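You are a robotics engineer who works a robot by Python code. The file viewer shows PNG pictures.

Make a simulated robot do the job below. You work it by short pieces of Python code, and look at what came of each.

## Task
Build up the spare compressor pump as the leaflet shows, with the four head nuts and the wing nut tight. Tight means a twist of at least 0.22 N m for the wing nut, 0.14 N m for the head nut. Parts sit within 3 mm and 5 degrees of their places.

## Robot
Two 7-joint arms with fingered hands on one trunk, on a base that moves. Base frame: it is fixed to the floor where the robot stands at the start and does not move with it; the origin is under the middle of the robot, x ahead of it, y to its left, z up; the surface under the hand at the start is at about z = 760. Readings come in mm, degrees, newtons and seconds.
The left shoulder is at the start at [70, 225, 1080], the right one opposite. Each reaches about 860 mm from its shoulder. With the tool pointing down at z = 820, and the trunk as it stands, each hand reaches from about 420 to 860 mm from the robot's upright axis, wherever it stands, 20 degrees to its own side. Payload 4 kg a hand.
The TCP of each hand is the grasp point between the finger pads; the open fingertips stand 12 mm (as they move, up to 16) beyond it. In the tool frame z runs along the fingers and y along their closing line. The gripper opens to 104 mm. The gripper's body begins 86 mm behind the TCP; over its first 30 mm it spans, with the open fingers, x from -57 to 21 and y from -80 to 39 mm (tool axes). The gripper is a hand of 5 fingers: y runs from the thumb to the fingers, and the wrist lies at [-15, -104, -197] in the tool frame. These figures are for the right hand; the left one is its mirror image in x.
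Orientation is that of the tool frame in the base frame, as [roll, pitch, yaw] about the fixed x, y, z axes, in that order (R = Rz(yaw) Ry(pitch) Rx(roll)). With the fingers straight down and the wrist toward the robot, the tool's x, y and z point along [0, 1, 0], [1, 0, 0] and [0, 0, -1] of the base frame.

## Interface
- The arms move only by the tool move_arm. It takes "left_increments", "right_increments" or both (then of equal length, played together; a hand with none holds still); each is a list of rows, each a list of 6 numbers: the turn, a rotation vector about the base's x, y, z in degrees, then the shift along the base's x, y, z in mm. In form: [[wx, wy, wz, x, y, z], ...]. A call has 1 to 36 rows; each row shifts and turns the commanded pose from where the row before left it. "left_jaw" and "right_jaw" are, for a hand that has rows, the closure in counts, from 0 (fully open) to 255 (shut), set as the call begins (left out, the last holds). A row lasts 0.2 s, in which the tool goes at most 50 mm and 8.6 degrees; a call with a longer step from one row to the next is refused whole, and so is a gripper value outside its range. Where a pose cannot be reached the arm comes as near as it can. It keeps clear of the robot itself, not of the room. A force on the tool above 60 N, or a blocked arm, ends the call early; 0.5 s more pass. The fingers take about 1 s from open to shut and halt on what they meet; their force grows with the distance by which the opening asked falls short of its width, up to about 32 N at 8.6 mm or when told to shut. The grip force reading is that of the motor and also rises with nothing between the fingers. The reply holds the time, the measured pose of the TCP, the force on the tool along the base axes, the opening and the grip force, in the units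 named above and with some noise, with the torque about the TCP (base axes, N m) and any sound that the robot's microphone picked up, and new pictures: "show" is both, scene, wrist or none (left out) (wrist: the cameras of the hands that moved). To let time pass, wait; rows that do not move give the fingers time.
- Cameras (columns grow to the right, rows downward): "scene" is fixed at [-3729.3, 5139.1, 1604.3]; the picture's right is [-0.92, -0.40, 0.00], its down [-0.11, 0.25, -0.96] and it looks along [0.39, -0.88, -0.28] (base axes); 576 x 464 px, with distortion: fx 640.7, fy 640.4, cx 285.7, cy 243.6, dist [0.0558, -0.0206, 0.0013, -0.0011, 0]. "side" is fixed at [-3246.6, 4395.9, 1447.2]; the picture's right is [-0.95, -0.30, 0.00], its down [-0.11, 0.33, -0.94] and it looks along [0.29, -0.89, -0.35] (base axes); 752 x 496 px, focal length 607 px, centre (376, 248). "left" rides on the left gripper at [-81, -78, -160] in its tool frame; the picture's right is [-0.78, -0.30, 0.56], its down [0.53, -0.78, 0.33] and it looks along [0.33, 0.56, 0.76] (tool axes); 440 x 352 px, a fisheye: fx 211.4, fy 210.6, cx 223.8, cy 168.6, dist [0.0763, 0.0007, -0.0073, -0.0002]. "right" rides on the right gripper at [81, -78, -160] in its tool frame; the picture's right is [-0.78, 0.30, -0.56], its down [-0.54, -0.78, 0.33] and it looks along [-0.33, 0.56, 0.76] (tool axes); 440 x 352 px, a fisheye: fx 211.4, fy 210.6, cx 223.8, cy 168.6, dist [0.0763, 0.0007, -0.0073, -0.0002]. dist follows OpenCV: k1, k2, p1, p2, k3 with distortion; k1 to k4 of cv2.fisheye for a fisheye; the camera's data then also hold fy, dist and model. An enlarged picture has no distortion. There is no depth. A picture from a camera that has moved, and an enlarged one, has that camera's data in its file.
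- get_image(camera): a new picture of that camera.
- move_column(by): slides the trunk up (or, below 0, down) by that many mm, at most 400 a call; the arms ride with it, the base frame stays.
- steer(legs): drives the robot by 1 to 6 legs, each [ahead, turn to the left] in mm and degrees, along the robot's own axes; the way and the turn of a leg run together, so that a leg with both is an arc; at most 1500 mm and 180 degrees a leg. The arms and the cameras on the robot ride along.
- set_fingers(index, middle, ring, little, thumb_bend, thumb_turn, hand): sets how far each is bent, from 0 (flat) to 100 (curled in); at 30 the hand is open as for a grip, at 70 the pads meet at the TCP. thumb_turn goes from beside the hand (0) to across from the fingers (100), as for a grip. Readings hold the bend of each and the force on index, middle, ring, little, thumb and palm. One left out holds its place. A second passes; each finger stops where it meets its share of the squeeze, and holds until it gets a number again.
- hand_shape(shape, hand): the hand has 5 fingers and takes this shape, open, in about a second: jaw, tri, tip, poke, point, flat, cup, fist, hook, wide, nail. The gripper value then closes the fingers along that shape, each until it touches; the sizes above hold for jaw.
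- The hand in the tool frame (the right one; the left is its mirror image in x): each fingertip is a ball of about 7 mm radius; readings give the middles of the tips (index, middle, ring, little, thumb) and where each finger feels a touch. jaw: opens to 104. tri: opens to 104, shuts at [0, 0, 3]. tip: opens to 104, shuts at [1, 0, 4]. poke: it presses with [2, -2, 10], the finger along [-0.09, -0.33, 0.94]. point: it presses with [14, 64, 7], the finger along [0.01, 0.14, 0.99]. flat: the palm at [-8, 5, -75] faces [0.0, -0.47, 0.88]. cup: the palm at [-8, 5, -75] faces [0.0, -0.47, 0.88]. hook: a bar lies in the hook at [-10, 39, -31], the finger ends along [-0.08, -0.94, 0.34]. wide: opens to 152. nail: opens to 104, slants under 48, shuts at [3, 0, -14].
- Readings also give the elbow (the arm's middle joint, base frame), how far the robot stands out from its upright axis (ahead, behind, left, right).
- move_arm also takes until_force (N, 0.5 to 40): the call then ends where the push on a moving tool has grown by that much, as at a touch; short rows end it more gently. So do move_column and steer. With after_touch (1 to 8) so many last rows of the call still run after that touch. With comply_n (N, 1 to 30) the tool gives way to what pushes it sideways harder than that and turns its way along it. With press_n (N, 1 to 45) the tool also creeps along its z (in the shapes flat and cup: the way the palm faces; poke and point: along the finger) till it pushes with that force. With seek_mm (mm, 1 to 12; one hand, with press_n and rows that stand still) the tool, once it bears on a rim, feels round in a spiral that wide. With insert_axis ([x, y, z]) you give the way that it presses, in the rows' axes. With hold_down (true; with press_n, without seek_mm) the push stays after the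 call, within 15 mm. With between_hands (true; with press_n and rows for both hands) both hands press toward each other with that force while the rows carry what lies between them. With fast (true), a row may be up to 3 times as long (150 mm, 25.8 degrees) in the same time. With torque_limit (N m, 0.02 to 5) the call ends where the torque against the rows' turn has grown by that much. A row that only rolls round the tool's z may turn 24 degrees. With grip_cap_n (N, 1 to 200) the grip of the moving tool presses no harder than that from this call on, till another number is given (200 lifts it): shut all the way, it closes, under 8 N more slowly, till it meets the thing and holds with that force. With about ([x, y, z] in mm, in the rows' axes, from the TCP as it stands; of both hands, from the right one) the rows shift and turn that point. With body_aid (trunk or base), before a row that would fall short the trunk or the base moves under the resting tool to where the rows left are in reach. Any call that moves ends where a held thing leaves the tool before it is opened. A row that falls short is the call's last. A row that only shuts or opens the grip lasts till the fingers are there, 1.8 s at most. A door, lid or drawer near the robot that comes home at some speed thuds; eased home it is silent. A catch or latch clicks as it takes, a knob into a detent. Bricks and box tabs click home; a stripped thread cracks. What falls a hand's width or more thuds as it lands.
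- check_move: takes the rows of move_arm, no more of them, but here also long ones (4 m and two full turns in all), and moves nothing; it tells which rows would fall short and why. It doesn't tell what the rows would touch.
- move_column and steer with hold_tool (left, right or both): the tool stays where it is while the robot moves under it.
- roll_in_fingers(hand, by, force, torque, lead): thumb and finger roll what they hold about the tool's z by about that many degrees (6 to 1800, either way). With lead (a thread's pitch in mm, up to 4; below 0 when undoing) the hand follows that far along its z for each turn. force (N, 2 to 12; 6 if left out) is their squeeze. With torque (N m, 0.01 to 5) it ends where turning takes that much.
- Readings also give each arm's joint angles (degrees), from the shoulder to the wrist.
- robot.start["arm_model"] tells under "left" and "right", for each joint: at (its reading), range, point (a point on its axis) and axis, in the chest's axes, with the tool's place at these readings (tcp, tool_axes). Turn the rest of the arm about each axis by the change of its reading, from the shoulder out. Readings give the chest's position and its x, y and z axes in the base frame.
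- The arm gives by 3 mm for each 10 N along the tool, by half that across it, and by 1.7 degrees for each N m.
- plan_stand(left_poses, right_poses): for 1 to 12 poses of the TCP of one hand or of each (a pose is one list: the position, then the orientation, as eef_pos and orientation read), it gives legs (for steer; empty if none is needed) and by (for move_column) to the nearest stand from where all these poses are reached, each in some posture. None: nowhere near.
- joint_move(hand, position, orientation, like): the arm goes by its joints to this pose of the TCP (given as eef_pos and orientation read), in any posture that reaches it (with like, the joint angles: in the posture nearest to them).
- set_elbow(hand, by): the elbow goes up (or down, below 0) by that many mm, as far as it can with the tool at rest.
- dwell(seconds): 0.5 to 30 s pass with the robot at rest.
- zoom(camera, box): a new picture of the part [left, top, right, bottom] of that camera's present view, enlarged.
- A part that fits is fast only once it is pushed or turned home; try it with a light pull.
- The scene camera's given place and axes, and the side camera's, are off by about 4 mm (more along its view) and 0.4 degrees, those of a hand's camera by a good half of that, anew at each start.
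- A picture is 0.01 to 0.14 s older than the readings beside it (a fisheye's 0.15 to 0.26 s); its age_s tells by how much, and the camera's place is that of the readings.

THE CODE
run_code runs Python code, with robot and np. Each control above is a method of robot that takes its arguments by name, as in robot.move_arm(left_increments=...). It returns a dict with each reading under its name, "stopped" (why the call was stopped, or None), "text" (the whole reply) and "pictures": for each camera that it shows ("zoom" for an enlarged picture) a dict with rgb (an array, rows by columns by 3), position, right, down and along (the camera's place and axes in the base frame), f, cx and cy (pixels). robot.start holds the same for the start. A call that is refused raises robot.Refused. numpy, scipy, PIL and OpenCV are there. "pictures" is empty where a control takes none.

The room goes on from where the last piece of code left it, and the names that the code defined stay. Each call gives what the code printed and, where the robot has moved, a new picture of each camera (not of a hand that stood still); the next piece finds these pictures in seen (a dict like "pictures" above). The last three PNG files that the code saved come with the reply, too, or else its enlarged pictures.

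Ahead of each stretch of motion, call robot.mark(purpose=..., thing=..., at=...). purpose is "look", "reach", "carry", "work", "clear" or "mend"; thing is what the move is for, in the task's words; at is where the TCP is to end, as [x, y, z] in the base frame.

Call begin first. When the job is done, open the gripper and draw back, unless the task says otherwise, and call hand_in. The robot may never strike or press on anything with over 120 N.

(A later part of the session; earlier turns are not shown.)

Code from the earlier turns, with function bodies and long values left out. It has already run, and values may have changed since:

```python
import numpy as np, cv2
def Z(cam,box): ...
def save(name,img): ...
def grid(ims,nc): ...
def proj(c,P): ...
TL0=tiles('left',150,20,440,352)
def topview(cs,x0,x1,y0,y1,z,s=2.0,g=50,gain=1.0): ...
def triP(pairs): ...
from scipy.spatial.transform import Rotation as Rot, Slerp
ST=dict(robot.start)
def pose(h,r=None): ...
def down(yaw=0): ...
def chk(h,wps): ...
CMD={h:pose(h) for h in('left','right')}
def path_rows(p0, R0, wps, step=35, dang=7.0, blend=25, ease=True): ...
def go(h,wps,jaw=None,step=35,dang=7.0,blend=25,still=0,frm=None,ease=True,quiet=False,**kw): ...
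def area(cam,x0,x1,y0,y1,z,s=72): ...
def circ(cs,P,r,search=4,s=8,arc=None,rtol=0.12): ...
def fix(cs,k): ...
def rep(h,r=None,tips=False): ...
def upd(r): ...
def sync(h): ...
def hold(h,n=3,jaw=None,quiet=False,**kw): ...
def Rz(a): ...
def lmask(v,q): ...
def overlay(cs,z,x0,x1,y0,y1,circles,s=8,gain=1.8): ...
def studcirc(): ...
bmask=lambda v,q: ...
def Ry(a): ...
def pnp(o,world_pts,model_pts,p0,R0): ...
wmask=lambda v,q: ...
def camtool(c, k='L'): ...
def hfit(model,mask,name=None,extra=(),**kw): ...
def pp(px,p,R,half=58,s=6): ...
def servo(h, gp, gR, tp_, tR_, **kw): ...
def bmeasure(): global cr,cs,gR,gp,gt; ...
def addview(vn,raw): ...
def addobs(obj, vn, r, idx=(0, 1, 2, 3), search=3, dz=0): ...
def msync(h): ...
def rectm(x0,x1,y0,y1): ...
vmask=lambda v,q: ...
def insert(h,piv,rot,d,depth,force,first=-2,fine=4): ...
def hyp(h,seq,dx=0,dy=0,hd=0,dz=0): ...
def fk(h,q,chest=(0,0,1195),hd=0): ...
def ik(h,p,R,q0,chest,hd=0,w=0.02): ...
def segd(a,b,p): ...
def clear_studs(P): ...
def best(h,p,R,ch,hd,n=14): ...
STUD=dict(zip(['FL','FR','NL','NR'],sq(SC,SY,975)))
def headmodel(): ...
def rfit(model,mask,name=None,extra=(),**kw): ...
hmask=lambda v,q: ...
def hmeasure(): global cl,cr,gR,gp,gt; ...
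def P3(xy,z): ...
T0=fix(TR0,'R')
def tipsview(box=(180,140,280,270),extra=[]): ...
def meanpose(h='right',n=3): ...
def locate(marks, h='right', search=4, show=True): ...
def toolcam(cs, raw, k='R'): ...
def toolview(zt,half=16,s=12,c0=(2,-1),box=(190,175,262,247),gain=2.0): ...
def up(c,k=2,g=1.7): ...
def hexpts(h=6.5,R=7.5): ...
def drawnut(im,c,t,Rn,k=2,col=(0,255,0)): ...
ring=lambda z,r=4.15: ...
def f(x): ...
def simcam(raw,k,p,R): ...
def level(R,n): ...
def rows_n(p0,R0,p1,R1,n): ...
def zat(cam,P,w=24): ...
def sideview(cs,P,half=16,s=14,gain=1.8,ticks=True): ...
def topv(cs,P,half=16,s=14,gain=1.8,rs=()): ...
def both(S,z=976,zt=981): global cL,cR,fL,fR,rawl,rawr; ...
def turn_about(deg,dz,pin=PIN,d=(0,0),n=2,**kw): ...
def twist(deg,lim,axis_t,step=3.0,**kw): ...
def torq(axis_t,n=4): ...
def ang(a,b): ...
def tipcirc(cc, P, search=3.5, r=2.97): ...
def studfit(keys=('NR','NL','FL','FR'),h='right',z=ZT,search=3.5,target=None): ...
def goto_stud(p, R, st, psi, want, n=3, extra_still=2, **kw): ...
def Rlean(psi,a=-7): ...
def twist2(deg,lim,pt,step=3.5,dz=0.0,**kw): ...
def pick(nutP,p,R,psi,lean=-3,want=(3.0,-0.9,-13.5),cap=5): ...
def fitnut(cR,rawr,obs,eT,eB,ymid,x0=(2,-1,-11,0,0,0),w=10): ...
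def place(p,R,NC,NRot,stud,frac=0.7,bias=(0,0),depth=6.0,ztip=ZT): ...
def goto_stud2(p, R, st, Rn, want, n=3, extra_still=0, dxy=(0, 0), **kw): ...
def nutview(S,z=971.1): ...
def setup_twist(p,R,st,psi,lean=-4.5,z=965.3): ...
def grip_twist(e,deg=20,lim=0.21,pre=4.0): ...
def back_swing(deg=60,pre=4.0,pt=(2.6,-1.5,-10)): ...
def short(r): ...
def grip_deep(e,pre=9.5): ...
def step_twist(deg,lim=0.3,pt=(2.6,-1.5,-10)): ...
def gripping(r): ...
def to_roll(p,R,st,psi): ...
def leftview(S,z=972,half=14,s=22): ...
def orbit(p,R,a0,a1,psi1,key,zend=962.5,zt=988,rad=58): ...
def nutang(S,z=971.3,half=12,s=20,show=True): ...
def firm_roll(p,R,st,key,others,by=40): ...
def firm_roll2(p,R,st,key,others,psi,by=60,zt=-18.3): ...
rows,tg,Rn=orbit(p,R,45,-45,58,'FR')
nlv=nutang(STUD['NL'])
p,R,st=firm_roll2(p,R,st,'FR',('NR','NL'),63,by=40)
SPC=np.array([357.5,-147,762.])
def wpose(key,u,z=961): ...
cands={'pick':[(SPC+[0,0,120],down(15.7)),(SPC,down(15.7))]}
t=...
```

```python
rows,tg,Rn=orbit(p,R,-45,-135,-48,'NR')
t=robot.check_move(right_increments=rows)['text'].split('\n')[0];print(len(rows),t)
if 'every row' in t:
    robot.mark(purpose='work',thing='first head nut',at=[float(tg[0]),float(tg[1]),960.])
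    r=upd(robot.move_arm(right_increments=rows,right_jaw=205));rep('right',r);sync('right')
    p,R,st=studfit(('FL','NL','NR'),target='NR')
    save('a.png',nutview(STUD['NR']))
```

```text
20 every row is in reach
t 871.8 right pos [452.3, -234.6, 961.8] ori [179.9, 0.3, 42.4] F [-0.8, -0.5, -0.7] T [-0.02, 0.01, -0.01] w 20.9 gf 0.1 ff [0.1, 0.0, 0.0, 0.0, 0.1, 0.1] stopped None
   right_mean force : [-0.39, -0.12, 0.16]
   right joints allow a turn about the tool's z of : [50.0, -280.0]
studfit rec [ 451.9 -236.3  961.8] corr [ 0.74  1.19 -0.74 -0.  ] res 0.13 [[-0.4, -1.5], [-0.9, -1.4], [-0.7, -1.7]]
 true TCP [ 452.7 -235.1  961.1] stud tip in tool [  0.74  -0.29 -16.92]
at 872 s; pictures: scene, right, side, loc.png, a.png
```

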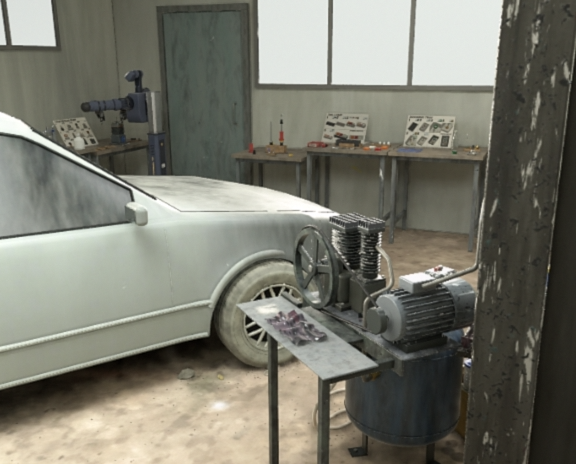

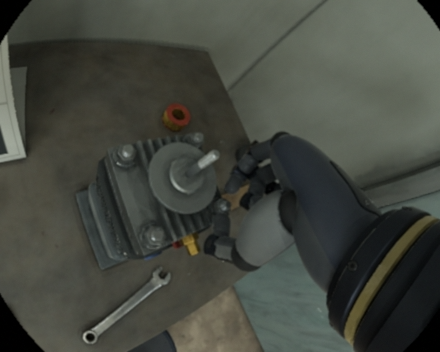

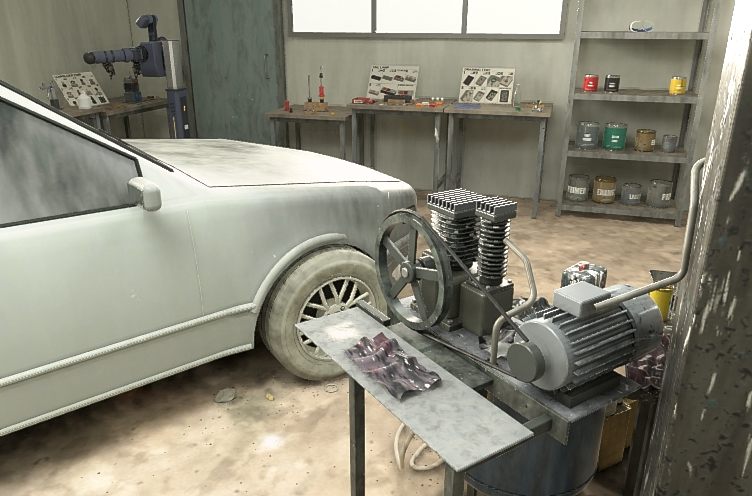

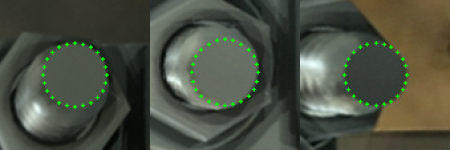

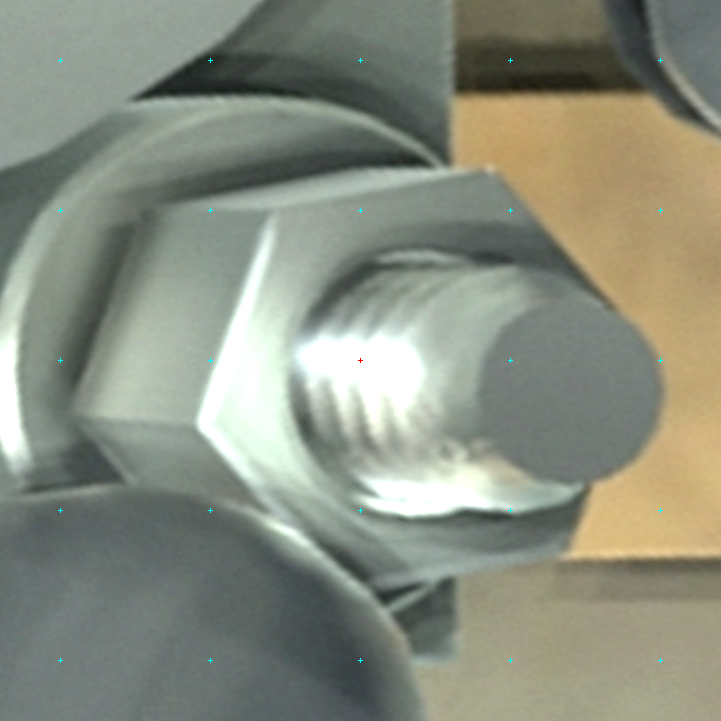

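```python
p,R,st=firm_roll2(p,R,st,'NR',('FL','NL','NR'),-50,by=40)
```

```text
t 883.5 right pos [450.9, -237.0, 961.9] ori [179.8, 0.2, 40.0] F [0.2, -0.1, 0.1] T [0.0, 0.03, -0.01] w 14.5 gf 0.1 ff [0.1, 0.0, 0.0, 0.0, 0.0, 0.0] stopped None
  tips [[6.7, 13.9, -13.5], [-8.9, -2.5, -50.1], [-25.2, -5.8, -58.3], [-36.8, -7.1, -64.8], [-1.0, -15.1, -15.9]] bend [73.0, 95.0, 97.0, 98.0, 50.0, 100.0] q [108.6, 45.9, -118.2, 129.0, 63.4, -95.9, 133.0] elb [301.6, -447.3, 1261.4]
   right_mean force : [0.65, -0.69, 1.11]
   fingers rolled : 49.0
   strokes : 4
studfit rec [ 451.1 -238.2  961.8] corr [ 0.47  1.51 -0.4  -0.04] res 0.1 [[-0.3, -1.7], [-0.6, -1.6], [-0.4, -1.7]]
 true TCP [ 451.6 -236.7  961.4] stud tip in tool [  2.55  -0.89 -16.58]
at 883 s; pictures: scene, right, side, loc.png, a.png
```

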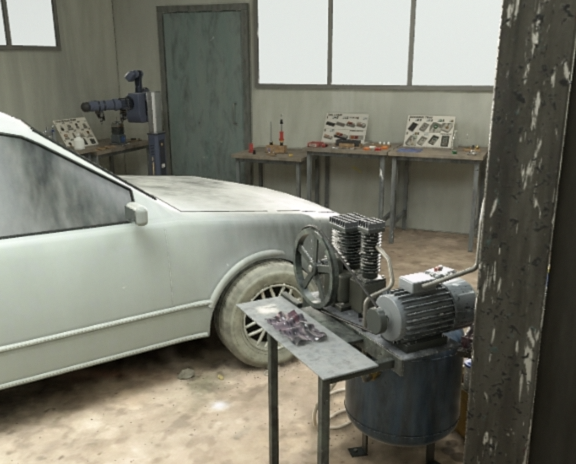

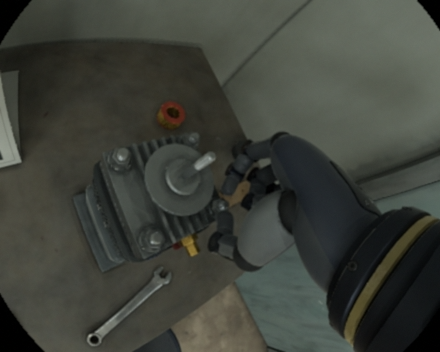

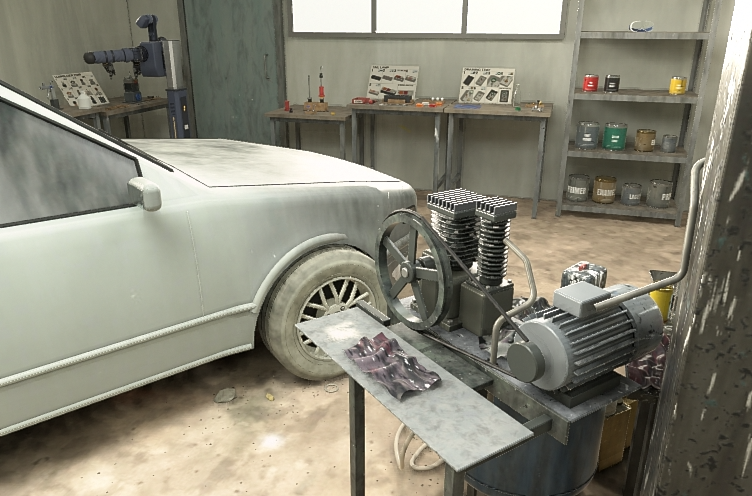

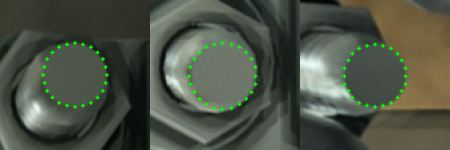

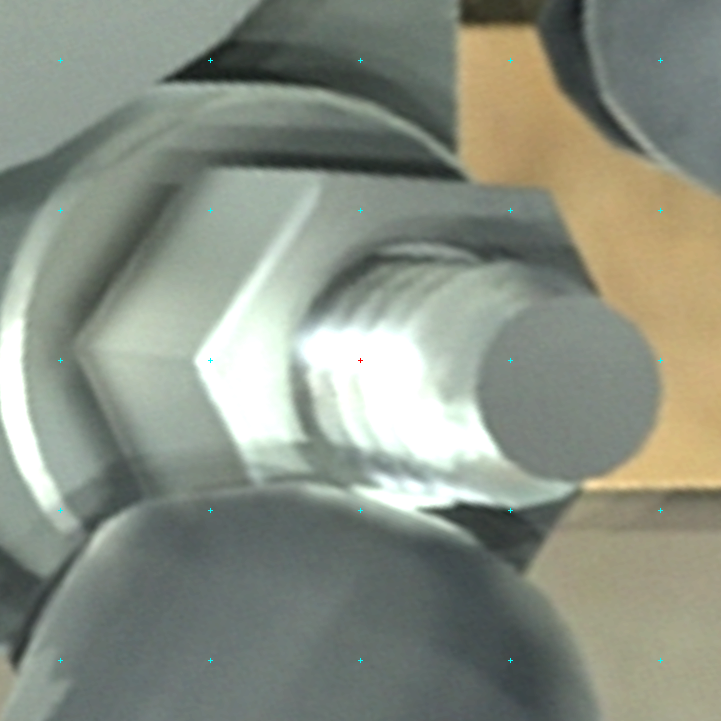

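```python
Rn=down(21)*Rot.from_euler('y',8,degrees=True);PV=np.array([2.5,-0.5,-9.0])
tg=P3(STUD['FR'],971.5)-Rn.apply(PV)
wps=[(P3(p,985),R),(np.array([475,-257,988.]),down(-25)),(np.array([503,-255,988.]),down(5)),(P3(tg,985),Rn),(tg,Rn)]
rows=path_rows(p,R,wps,step=25,dang=8,blend=9)+[[0.]*6]*2
t=robot.check_move(right_increments=rows)['text'].split('\n')[0];print(len(rows),t,tg)
if 'every row' in t:
    robot.mark(purpose='work',thing='third head nut',at=[float(tg[0]),float(tg[1]),960.])
    r=upd(robot.move_arm(right_increments=rows,right_jaw=205));rep('right',r);sync('right')
    p,R,st=studfit(('NR','NL'),target='FR')
    save('a.png',nutview(STUD['FR']))
    cL,_=zat('left',P3(STUD['FR'],985),30);save('b.png',up(cL))
```

```text
15 every row is in reach [ 519.93366557 -234.51342764  962.23965463]
t 886.6 right pos [518.7, -237.8, 965.8] ori [-179.9, -8.4, 110.7] F [-1.2, 0.0, 0.3] T [0.01, 0.02, -0.02] w 20.5 gf 0.0 ff [0.1, 0.0, 0.0, 0.0, 0.0, 0.0] stopped None
   right_mean force : [0.08, 0.35, -0.21]
   right joints allow a turn about the tool's z of : [150.0, -190.0]
studfit rec [ 520.  -238.6  963.8] corr [-0.25  1.69  0.09 -0.11] res 0.01 [[0.2, -1.6], [0.3, -1.7]]
 true TCP [ 519.7 -236.9  963.9] stud tip in tool [  5.41   0.4  -13.46]
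at 887 s; pictures: scene, right, side, loc.png, a.png, b.png
```

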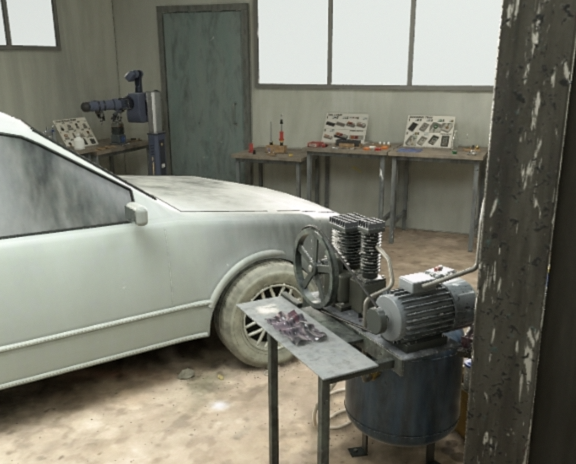

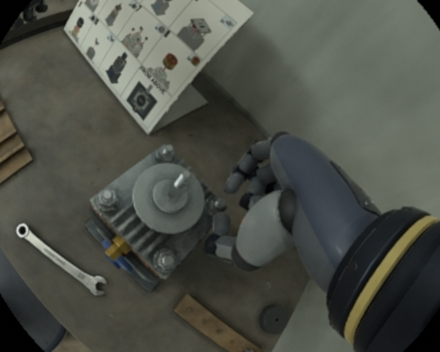

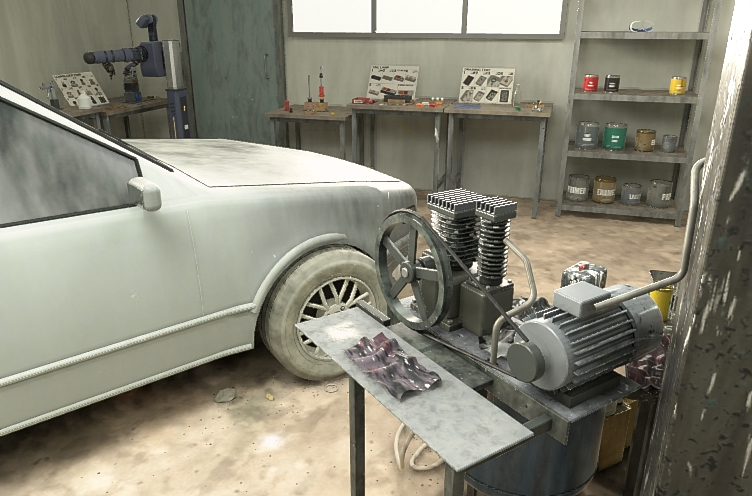

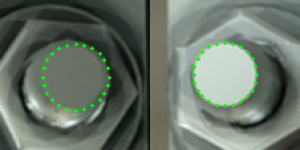

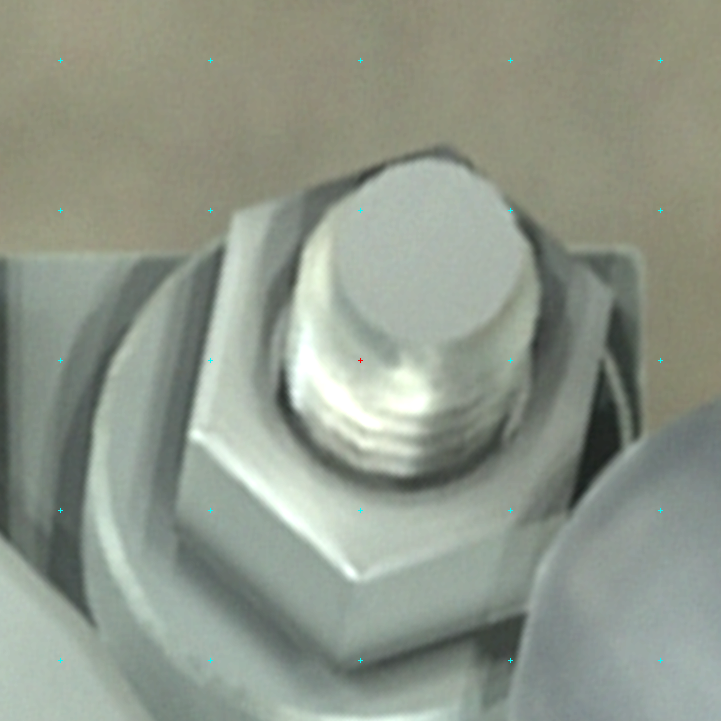

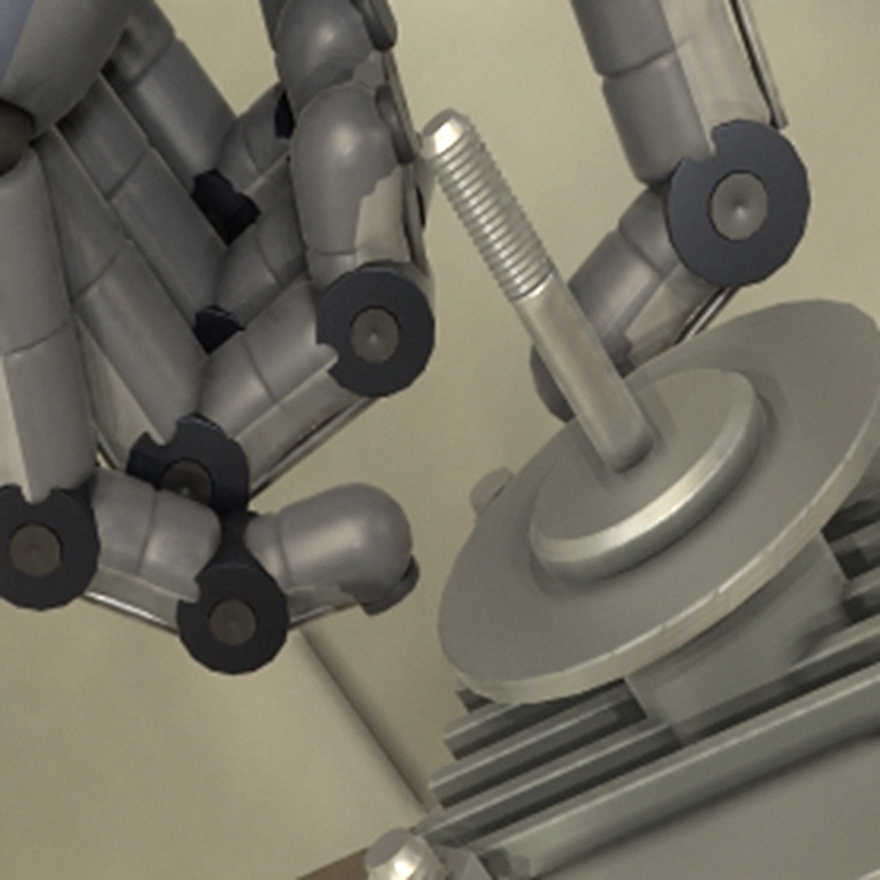

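```python
P=p+R.apply(st)-[0,0,6.7];d=P-(p+R.apply([2.5,-0.5,-11.6]));print(d)
r=upd(robot.move_arm(right_increments=[[0.,0.,0.]+[float(x) for x in d]]));rep('right',r)
r=upd(robot.roll_in_fingers(hand='right',by=40,lead=0.3,force=12));rep('right',r,tips=True);sync('right')
p,R,st=studfit(('NR','NL'),target='FR')
save('a.png',nutview(STUD['FR']))
```

```text
[-0.06370684  2.7618635  -4.43428413]
t 887.3 right pos [520.5, -233.7, 959.6] ori [-179.9, -8.3, 110.7] F [0.6, -0.5, 0.1] T [0.0, 0.01, -0.01] w 20.5 gf 0.1 ff [0.0, 0.1, 0.1, 0.0, 0.0, 0.0] stopped None
   right joints allow a turn about the tool's z of : [150.0, -190.0]
t 902.0 right pos [520.1, -234.9, 962.5] ori [180.0, -8.4, 111.0] F [-0.6, -0.4, -0.3] T [-0.02, 0.04, -0.02] w 14.6 gf 0.0 ff [0.0, 0.0, 0.0, 0.0, 0.1, 0.1] stopped None
  tips [[8.8, 13.3, -13.4], [-9.4, -3.0, -49.1], [-23.7, -6.4, -56.5], [-35.5, -7.0, -63.9], [-1.2, -14.2, -14.9]] bend [73.0, 94.0, 96.0, 97.0, 50.0, 100.0] q [109.5, 64.9, -120.7, 114.1, 77.8, -39.0, 36.9] elb [219.2, -516.5, 1235.7]
   right_mean force : [0.77, 0.01, 1.01]
   fingers rolled : 43.0
   strokes : 6
studfit rec [ 520.4 -235.2  963.1] corr [-0.92  0.94 -1.11  0.13] res 0.11 [[1.2, -1.2], [1.0, -0.7]]
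 true TCP [ 519.5 -234.2  962. ] stud tip in tool [  3.15  -0.16 -15.74]
at 902 s; pictures: scene, right, side, loc.png, a.png
```

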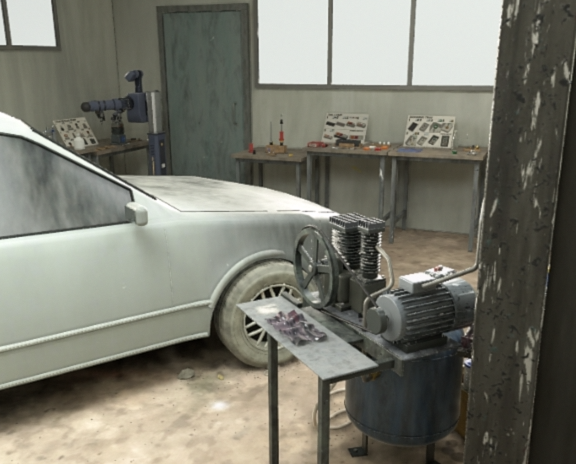

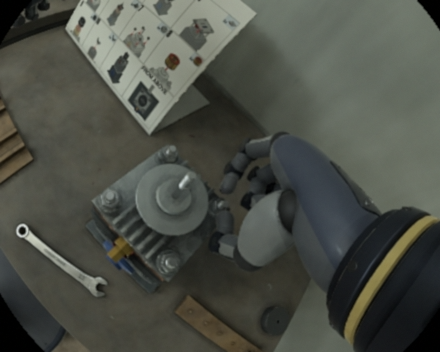

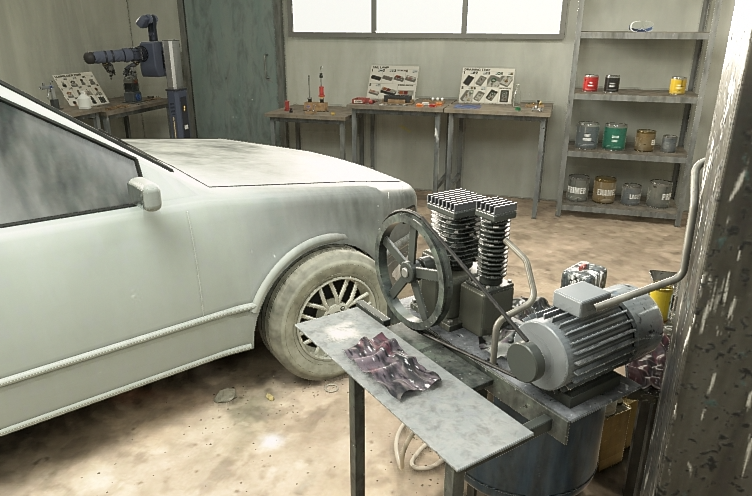

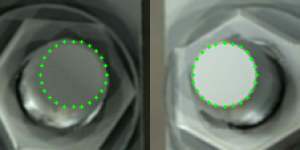

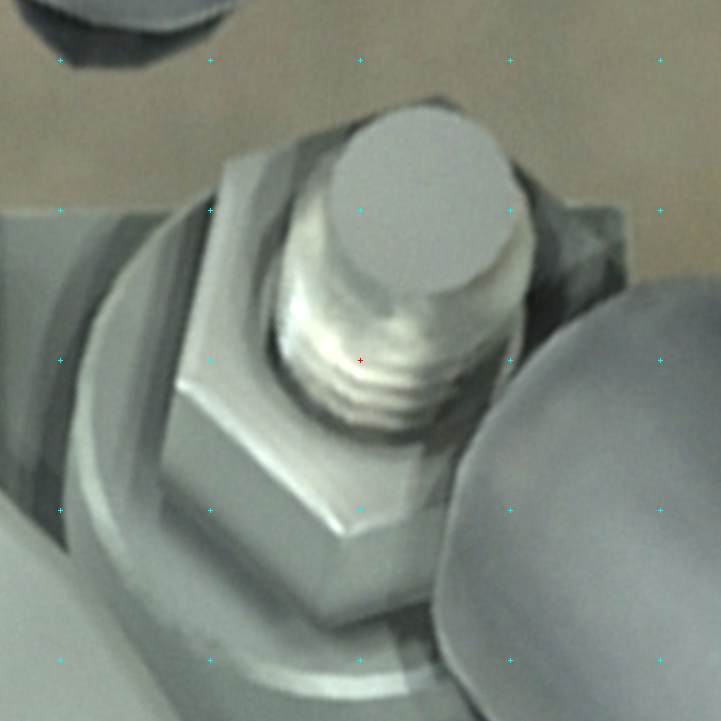

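```python
print(pose('right')); print(CMD)
```

```text
(array([ 520.1, -234.9,  962.5]), Rotation.from_matrix(array([[-3.54523498e-01,  9.33580426e-01, -5.23514754e-02],
                            [ 9.23565287e-01,  3.58367950e-01,  1.36380256e-01],
                            [ 1.46083029e-01,  1.24900090e-16, -9.89272333e-01]])))
{'left': (array([ 438.,   75., 1005.]), Rotation.from_matrix(array([[ 0.88599807,  0.46243266,  0.03410933],
                            [ 0.46035263, -0.86843169, -0.18412457],
                            [-0.05552359,  0.17883633, -0.9823109 ]]))), 'right': (array([ 520.1, -234.9,  962.5]), Rotation.from_matrix(array([[-3.54523498e-01,  9.33580426e-01, -5.23514754e-02],
                            [ 9.23565287e-01,  3.58367950e-01,  1.36380256e-01],
                            [ 1.46083029e-01,  1.24900090e-16, -9.89272333e-01]])))}
at 902 s; pictures: none, as the robot has not moved
```

```python
im=topview(fix(TL0,'L'),600,900,-90,330,761,s=3,g=50,gain=1.2);save('a.png',im)
im=topview(T0,400,720,-560,-290,785,s=3.5,g=50,gain=1.3);save('b.png',im)
r1=robot.get_image(camera='right')['pictures']['right']['rgb'];r2=robot.get_image(camera='left')['pictures']['left']['rgb'];r3=robot.get_image(camera='side')['pictures']['side']['rgb']
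save('c.png',grid([cv2.resize(r1,None,fx=1.5,fy=1.5),cv2.resize(r2,None,fx=1.5,fy=1.5),r3],2))
```

```text
at 902 s; pictures: a.png, b.png, c.png
```

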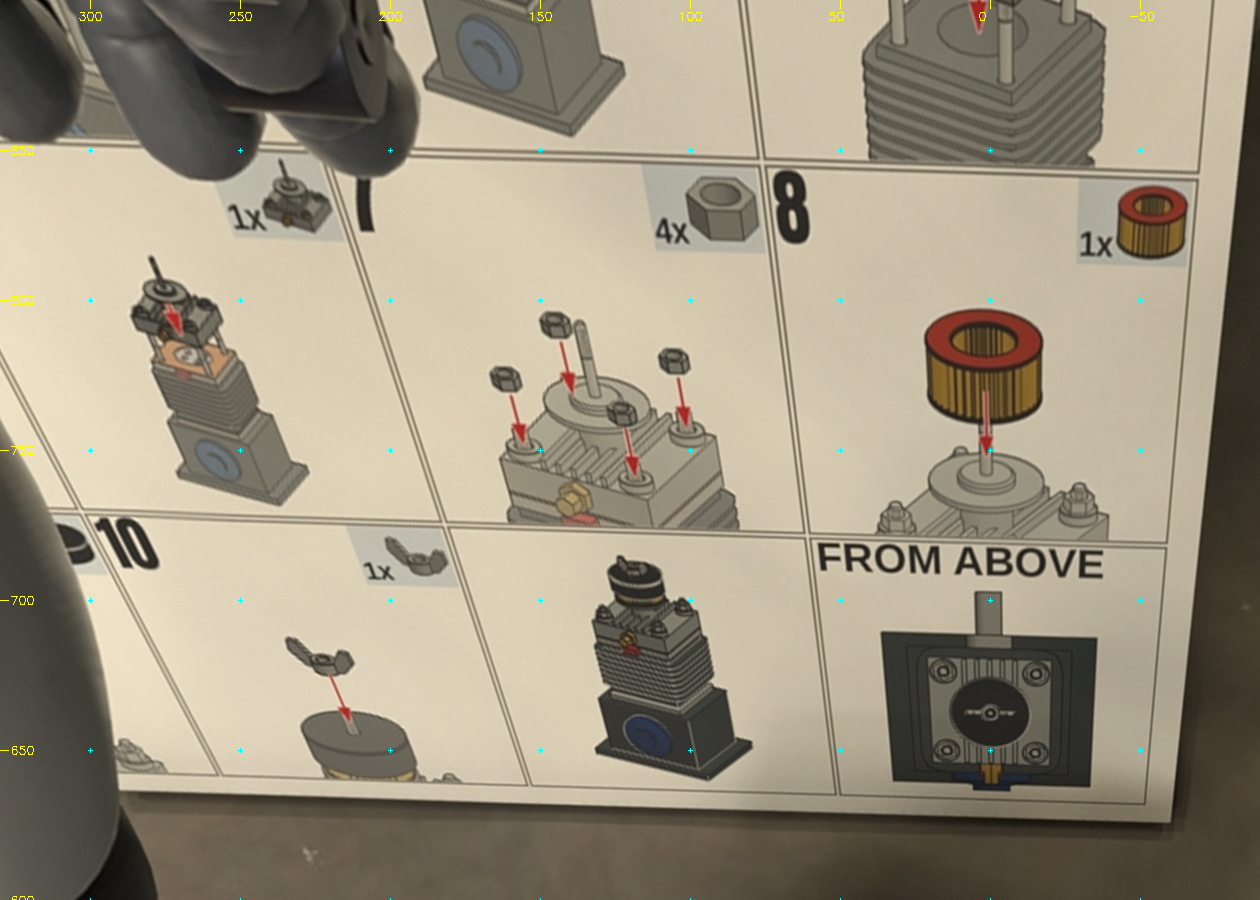

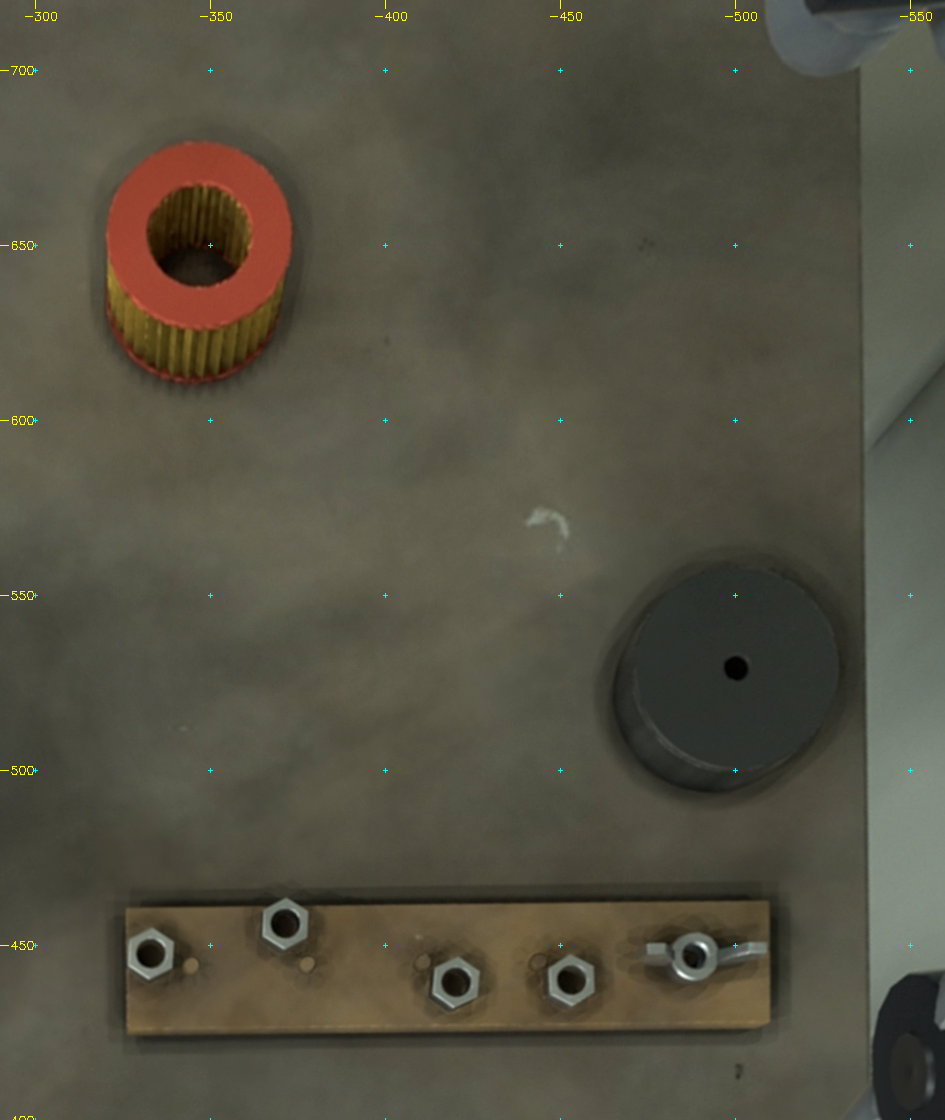

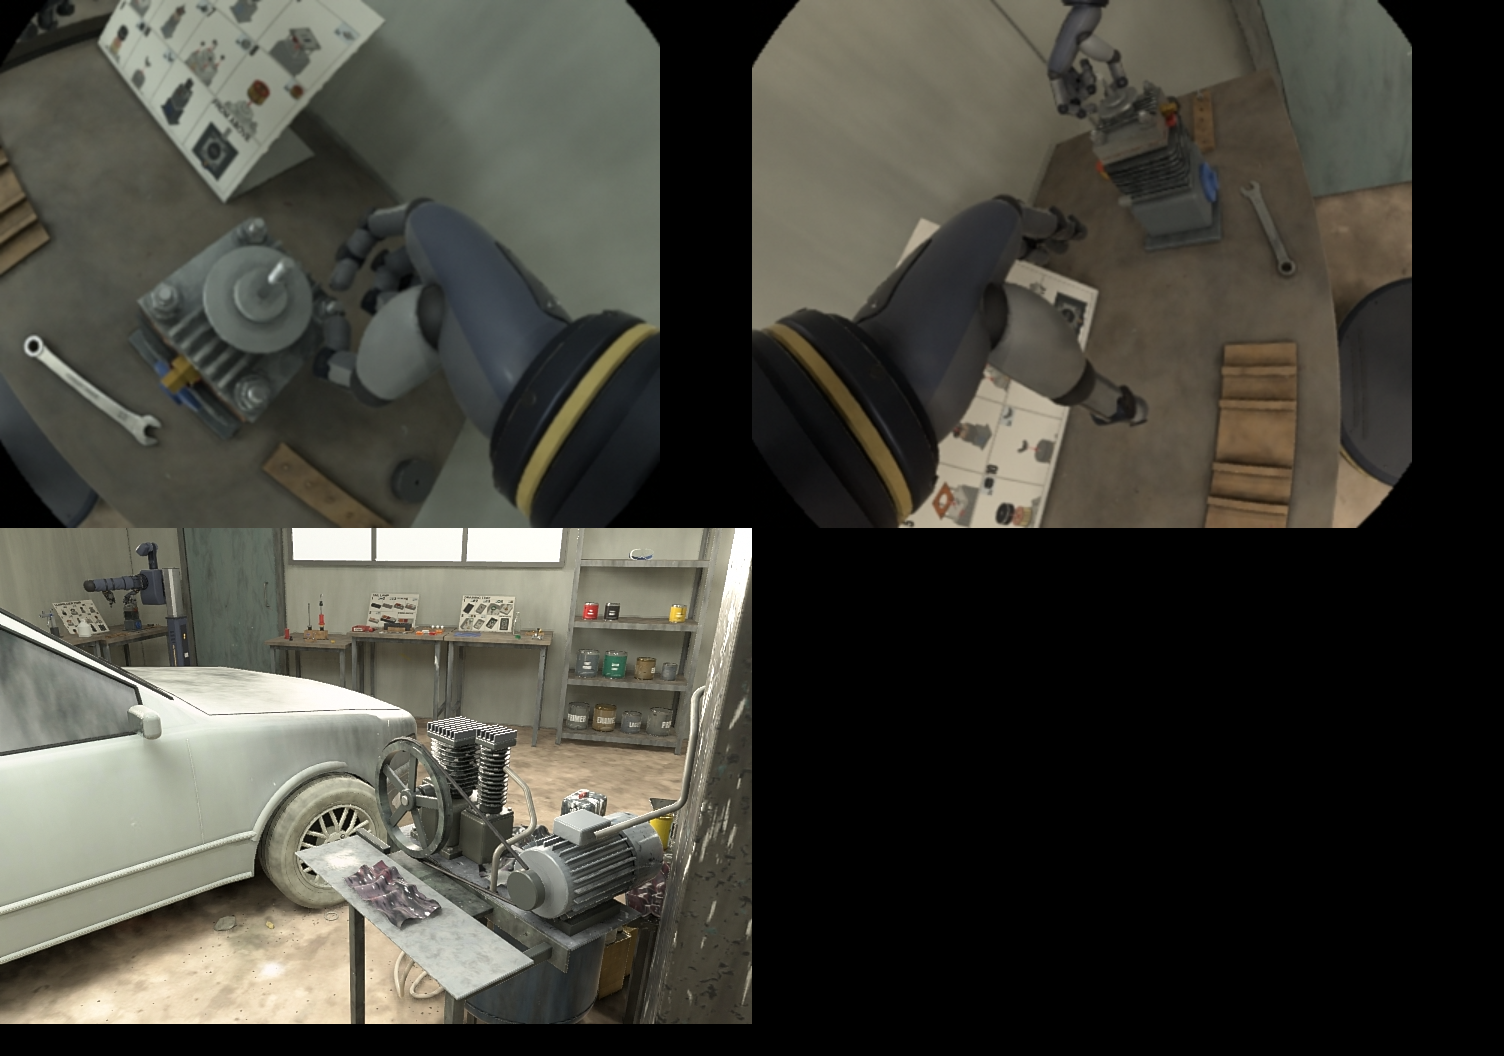

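```python
a=Z('right',(145,35,215,85))['rgb'];b=Z('left',(140,305,210,352))['rgb'];c_=Z('right',(85,40,165,120))['rgb']
save('a.png',grid([a,b,c_],2));print(a.shape,b.shape)
```

```text
(440, 440, 3) (440, 440, 3)
at 902 s; pictures: a.png
```

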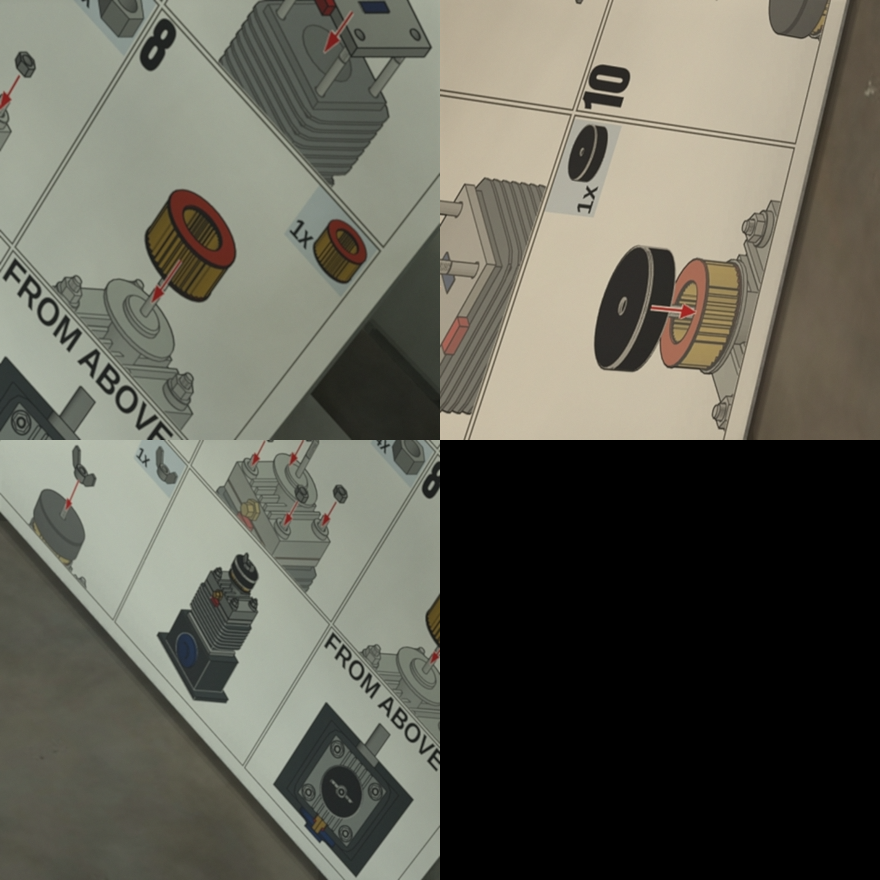

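```python
print({k:v for k,v in ST.items() if 'chest' in k or 'elbow' in k})
p,R=pose('right')
for psi in (20,35,45,55):
    w=[(p+[0,0,35],R),((600,-320,1000),down(psi)),((650,-347,860),down(psi)),((650,-347,782),down(psi)),((640,-340,1000),down(psi)),((486,-201,1070),down(psi)),((486,-201,1005),down(psi))]
    print(psi,chk('right',w)['text'][:400])
Q,rr,v=circ(T0,(650,-347,792),25.5,search=5,s=5);print(Q,rr)
Q2,rr2,v2=circ(T0,Q,14.3,search=3,s=6);print(Q2,rr2)
print(T0[0]['position'])
save('a.png',grid([v,v2],2))
```

```text
{'left_elbow': [267.3, 490.8, 1177.4], 'right_elbow': [219.2, -516.5, 1235.7], 'chest position': [-2.5, 0.2, 1193.3], 'chest axes': [[1.0, -0.0005, -0.0001], [0.0005, 1.0, 0.0], [0.0001, 0.0, 1.0]]}
20 every row is in reach
right fingertips at the last pose, as now bent (base frame): [[495.0, -185.0, 1019.0], [485.0, -208.0, 1055.0], [488.0, -223.0, 1062.0], [491.0, -235.0, 1070.0], [473.0, -205.0, 1021.0]]
35 every row is in reach
right fingertips at the last pose, as now bent (base frame): [[492.0, -183.0, 1019.0], [488.0, -208.0, 1055.0], [494.0, -222.0, 1062.0], [500.0, -232.0, 1070.0], [475.0, -208.0, 1021.0]]
45 every row is in reach
right fingertips at the last pose, as now bent (base frame): [[489.0, -182.0, 1019.0], [489.0, -207.0, 1055.0], [498.0, -220.0, 1062.0], [505.0, -229.0, 1070.0], [477.0, -210.0, 1021.0]]
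55 every row is in reach
right fingertips at the last pose, as now bent (base frame): [[486.0, -182.0, 1019.0], [491.0, -206.0, 1055.0], [501.0, -217.0, 1062.0], [510.0, -225.0, 1070.0], [479.0, -211.0, 1021.0]]
[ 648.11722674 -346.31493553  792.        ] 26.269197341796428
[ 648.0610346  -346.36698195  792.        ] 14.308123832245945
[ 333.58180779 -314.37661097 1253.6278375 ]
at 902 s; pictures: scene, side, a.png
```

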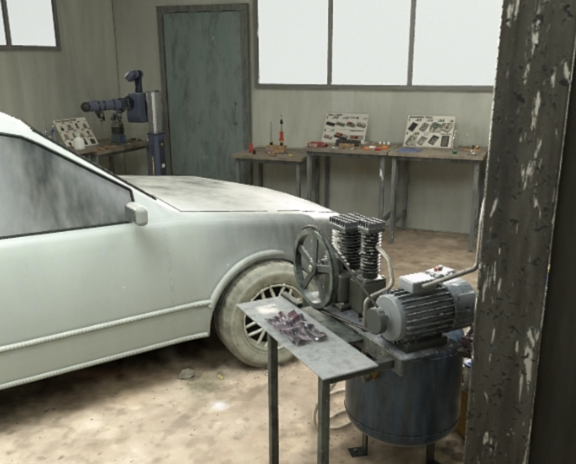

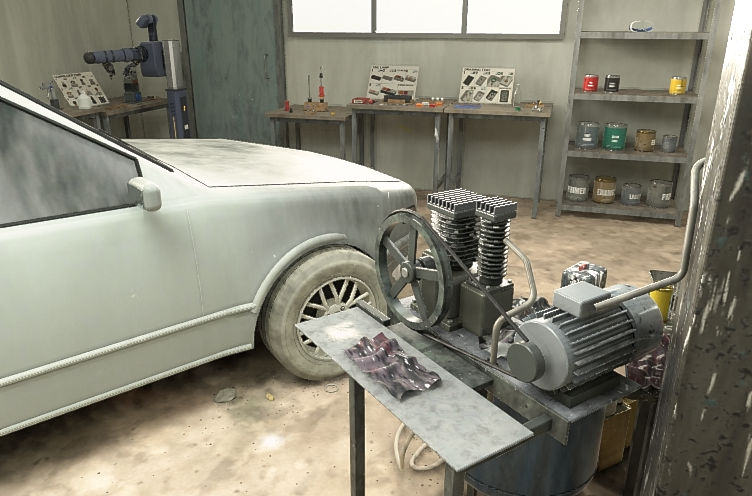

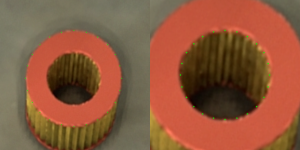

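```python
p,R=CMD['right']
robot.mark(purpose='reach',thing='filter',at=[648,-346,783])
PSI=40
r=go('right',[(p+[2,-2,24],R),((585,-295,992),down(30)),((646,-345,905),down(PSI)),((646,-345,845),down(PSI))],step=32,blend=14)
r=upd(robot.hand_shape(shape='tri',hand='right'));rep('right',r,tips=True)
raw=robot.get_image(camera='right')['pictures']['right']
F1=fix(area('right',610,690,-385,-305,[760,792]),'R')
im=topview(F1,600,700,-400,-295,792,s=6,g=10,gain=1.3);save('a.png',im)
```

```text
t 904.9 right pos [644.8, -343.5, 844.0] ori [179.9, 0.2, 130.0] F [-0.7, -0.1, -0.2] T [0.02, -0.02, 0.0] w 18.0 gf 0.1 ff [0.1, 0.1, 0.0, 0.0, 0.0, 0.1] stopped None
   right joints allow a turn about the tool's z of : [10.0, -40.0]
t 905.8 right pos [644.9, -343.6, 844.2] ori [179.9, 0.2, 130.0] F [0.1, 0.4, 0.0] T [0.0, 0.01, 0.03] w 93.6 gf 0.0 ff [0.0, 0.0, 0.1, 0.0, 0.0, 0.0] stopped None
  tips [[7.4, 57.9, 2.8], [-7.3, 52.8, 3.0], [-23.4, -7.4, -54.9], [-37.6, -8.2, -62.1], [0.6, -58.6, 2.1]] bend [31.0, 35.0, 95.0, 96.0, 35.0, 98.0] q [82.4, 50.8, -106.2, 64.7, 121.6, -36.8, -43.4] elb [287.4, -468.6, 1157.4]
at 909 s; pictures: scene, right, side, a.png
```

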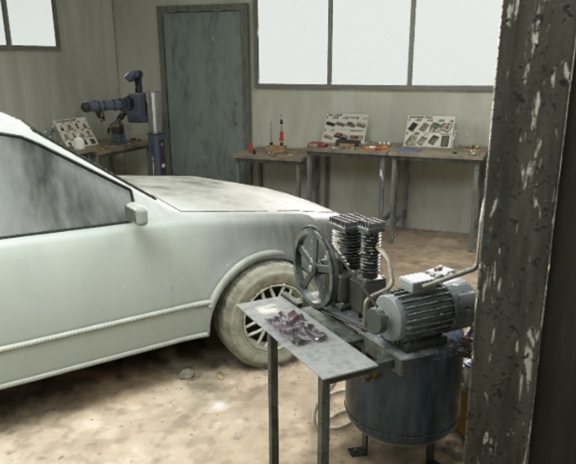

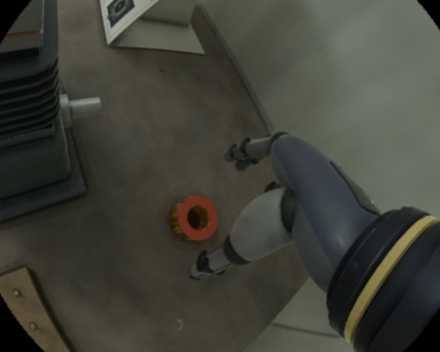

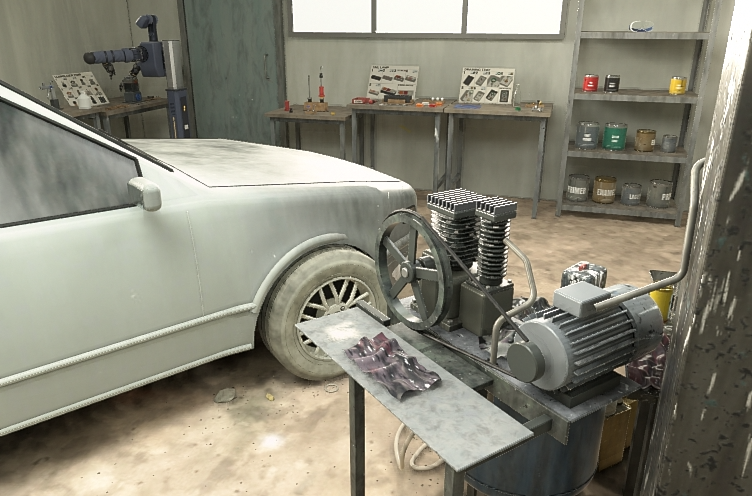

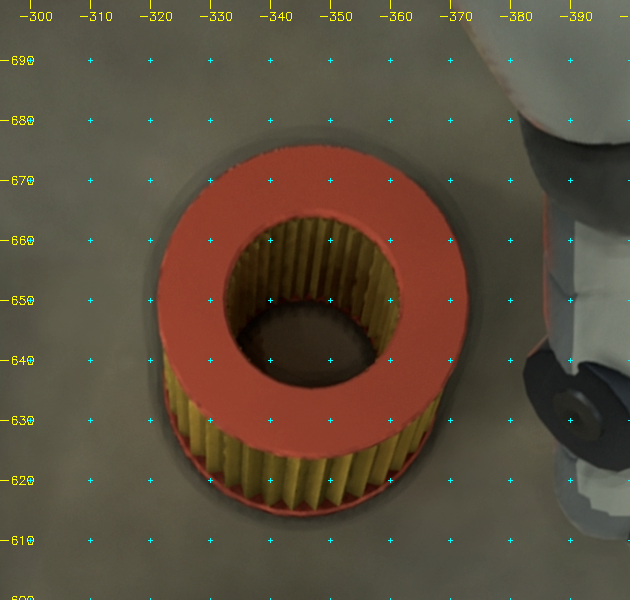

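```python
p,R=camtool(raw,'R');print(p,F1[0]['position'])
Qa,ra,va=circ(F1,(649.8,-347,792),26,search=3,s=5);Qb,rb,vb=circ(F1,Qa,14.5,search=2,s=6);print(Qa,ra,Qb,rb)
# bottom ring: find z at which its centre lies under the top's centre
o=F1[0]['position']
for z in (758,761,764,767):
    Qc,rc,vc=circ(F1,(Qa[0]+(764-z)*0.5,Qa[1],z),26,search=3,s=5,arc=(30,150));print(z,Qc.round(2),round(rc,2))
print(triP([(o,Qa),(T0[0]['position'],Q)]))
raw=robot.get_image(camera='right')['pictures']['right'];print(proj(raw,np.array([[531,-502,782.]])))
save('a.png',grid([va,vb,vc],3))
```

```text
[ 644.55173464 -343.3825403   844.71549373] [ 532.97675647 -330.62035004 1006.02908247]
[ 649.76127105 -347.02828006  792.        ] 26.06225357857582 [ 649.74329962 -347.03985222  792.        ] 14.3715761742565
758 [ 654.46 -347.68  758.  ] 26.5
761 [ 652.69 -347.44  761.  ] 25.94
764 [ 651.43 -347.29  764.  ] 25.79
767 [ 650.16 -347.06  767.  ] 25.62
(array([ 655.9, -347.5,  780.6]), [0.4, 0.4])
[[169.48535905 387.90101538]]
at 911 s; pictures: a.png
```

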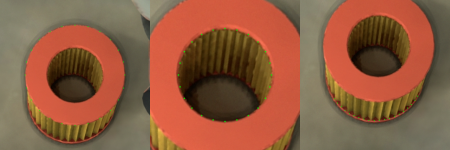

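```python
pc,Rc=CMD['right'];tg=pc+(np.array([653.0,-347.3,780.5])-p)
r=go('right',[(tg+[0,0,28],down(PSI)),(tg,down(PSI))],jaw=55,step=18,blend=8)
r=hold('right',1,jaw=255,grip_cap_n=8)
r=hold('right',2)
c_,raw=zat('right',(653,-347,780),80);save('a.png',(c_['rgb']*1.4).clip(0,255))
```

```text
t 914.5 right pos [653.5, -346.8, 781.9] ori [179.9, 0.2, 130.0] F [0.3, 0.9, 0.4] T [0.02, -0.05, -0.01] w 81.8 gf 0.1 ff [0.0, 0.0, 0.1, 0.1, 0.0, 0.0] stopped None
   right joints allow a turn about the tool's z of : [10.0, -20.0]
t 916.4 right pos [653.4, -346.8, 782.1] ori [179.9, 0.3, 130.0] F [0.7, -0.6, 0.0] T [-0.01, 0.0, 0.03] w 44.9 gf 7.8 ff [3.3, 1.8, 0.0, 0.0, 5.3, 0.1] stopped None
  tips [[8.7, 28.6, 3.8], [-9.0, 26.9, 3.9], [-24.8, -6.8, -57.2], [-36.0, -8.3, -64.3], [0.1, -32.9, 2.9]] bend [53.0, 55.0, 96.0, 97.0, 51.0, 100.0] q [72.7, 44.7, -101.7, 52.5, 127.9, -35.6, -54.7] elb [302.3, -445.0, 1114.7]
   right_mean force : [-0.11, -0.01, 0.14]
   right_touch : [[9.1, 23.1, 4.2], [-7.2, 21.6, 4.2], None, None, [0.1, -27.3, 2.7]]
   right joints allow a turn about the tool's z of : [10.0, -20.0]
t 917.1 right pos [653.4, -346.7, 782.2] ori [179.9, 0.3, 130.0] F [-0.6, -0.5, 0.1] T [0.0, 0.01, 0.01] w 43.1 gf 7.4 ff [4.8, 3.2, 0.0, 0.1, 8.1, 0.0] stopped None
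  tips [[8.7, 28.6, 3.8], [-9.0, 26.9, 3.9], [-24.0, -6.7, -62.5], [-35.9, -7.0, -68.4], [0.1, -32.9, 2.9]] bend [54.0, 55.0, 100.0, 100.0, 51.0, 100.0] q [72.7, 44.7, -101.7, 52.5, 127.9, -35.6, -54.7] elb [302.3, -445.0, 1114.7]
   right_mean force : [-0.1, -0.06, 0.36]
   right_touch : [[10.1, 22.5, 4.7], [-6.8, 21.4, 4.1], None, None, [0.4, -27.8, 3.1]]
   right joints allow a turn about the tool's z of : [10.0, -20.0]
at 917 s; pictures: scene, right, side, a.png
```

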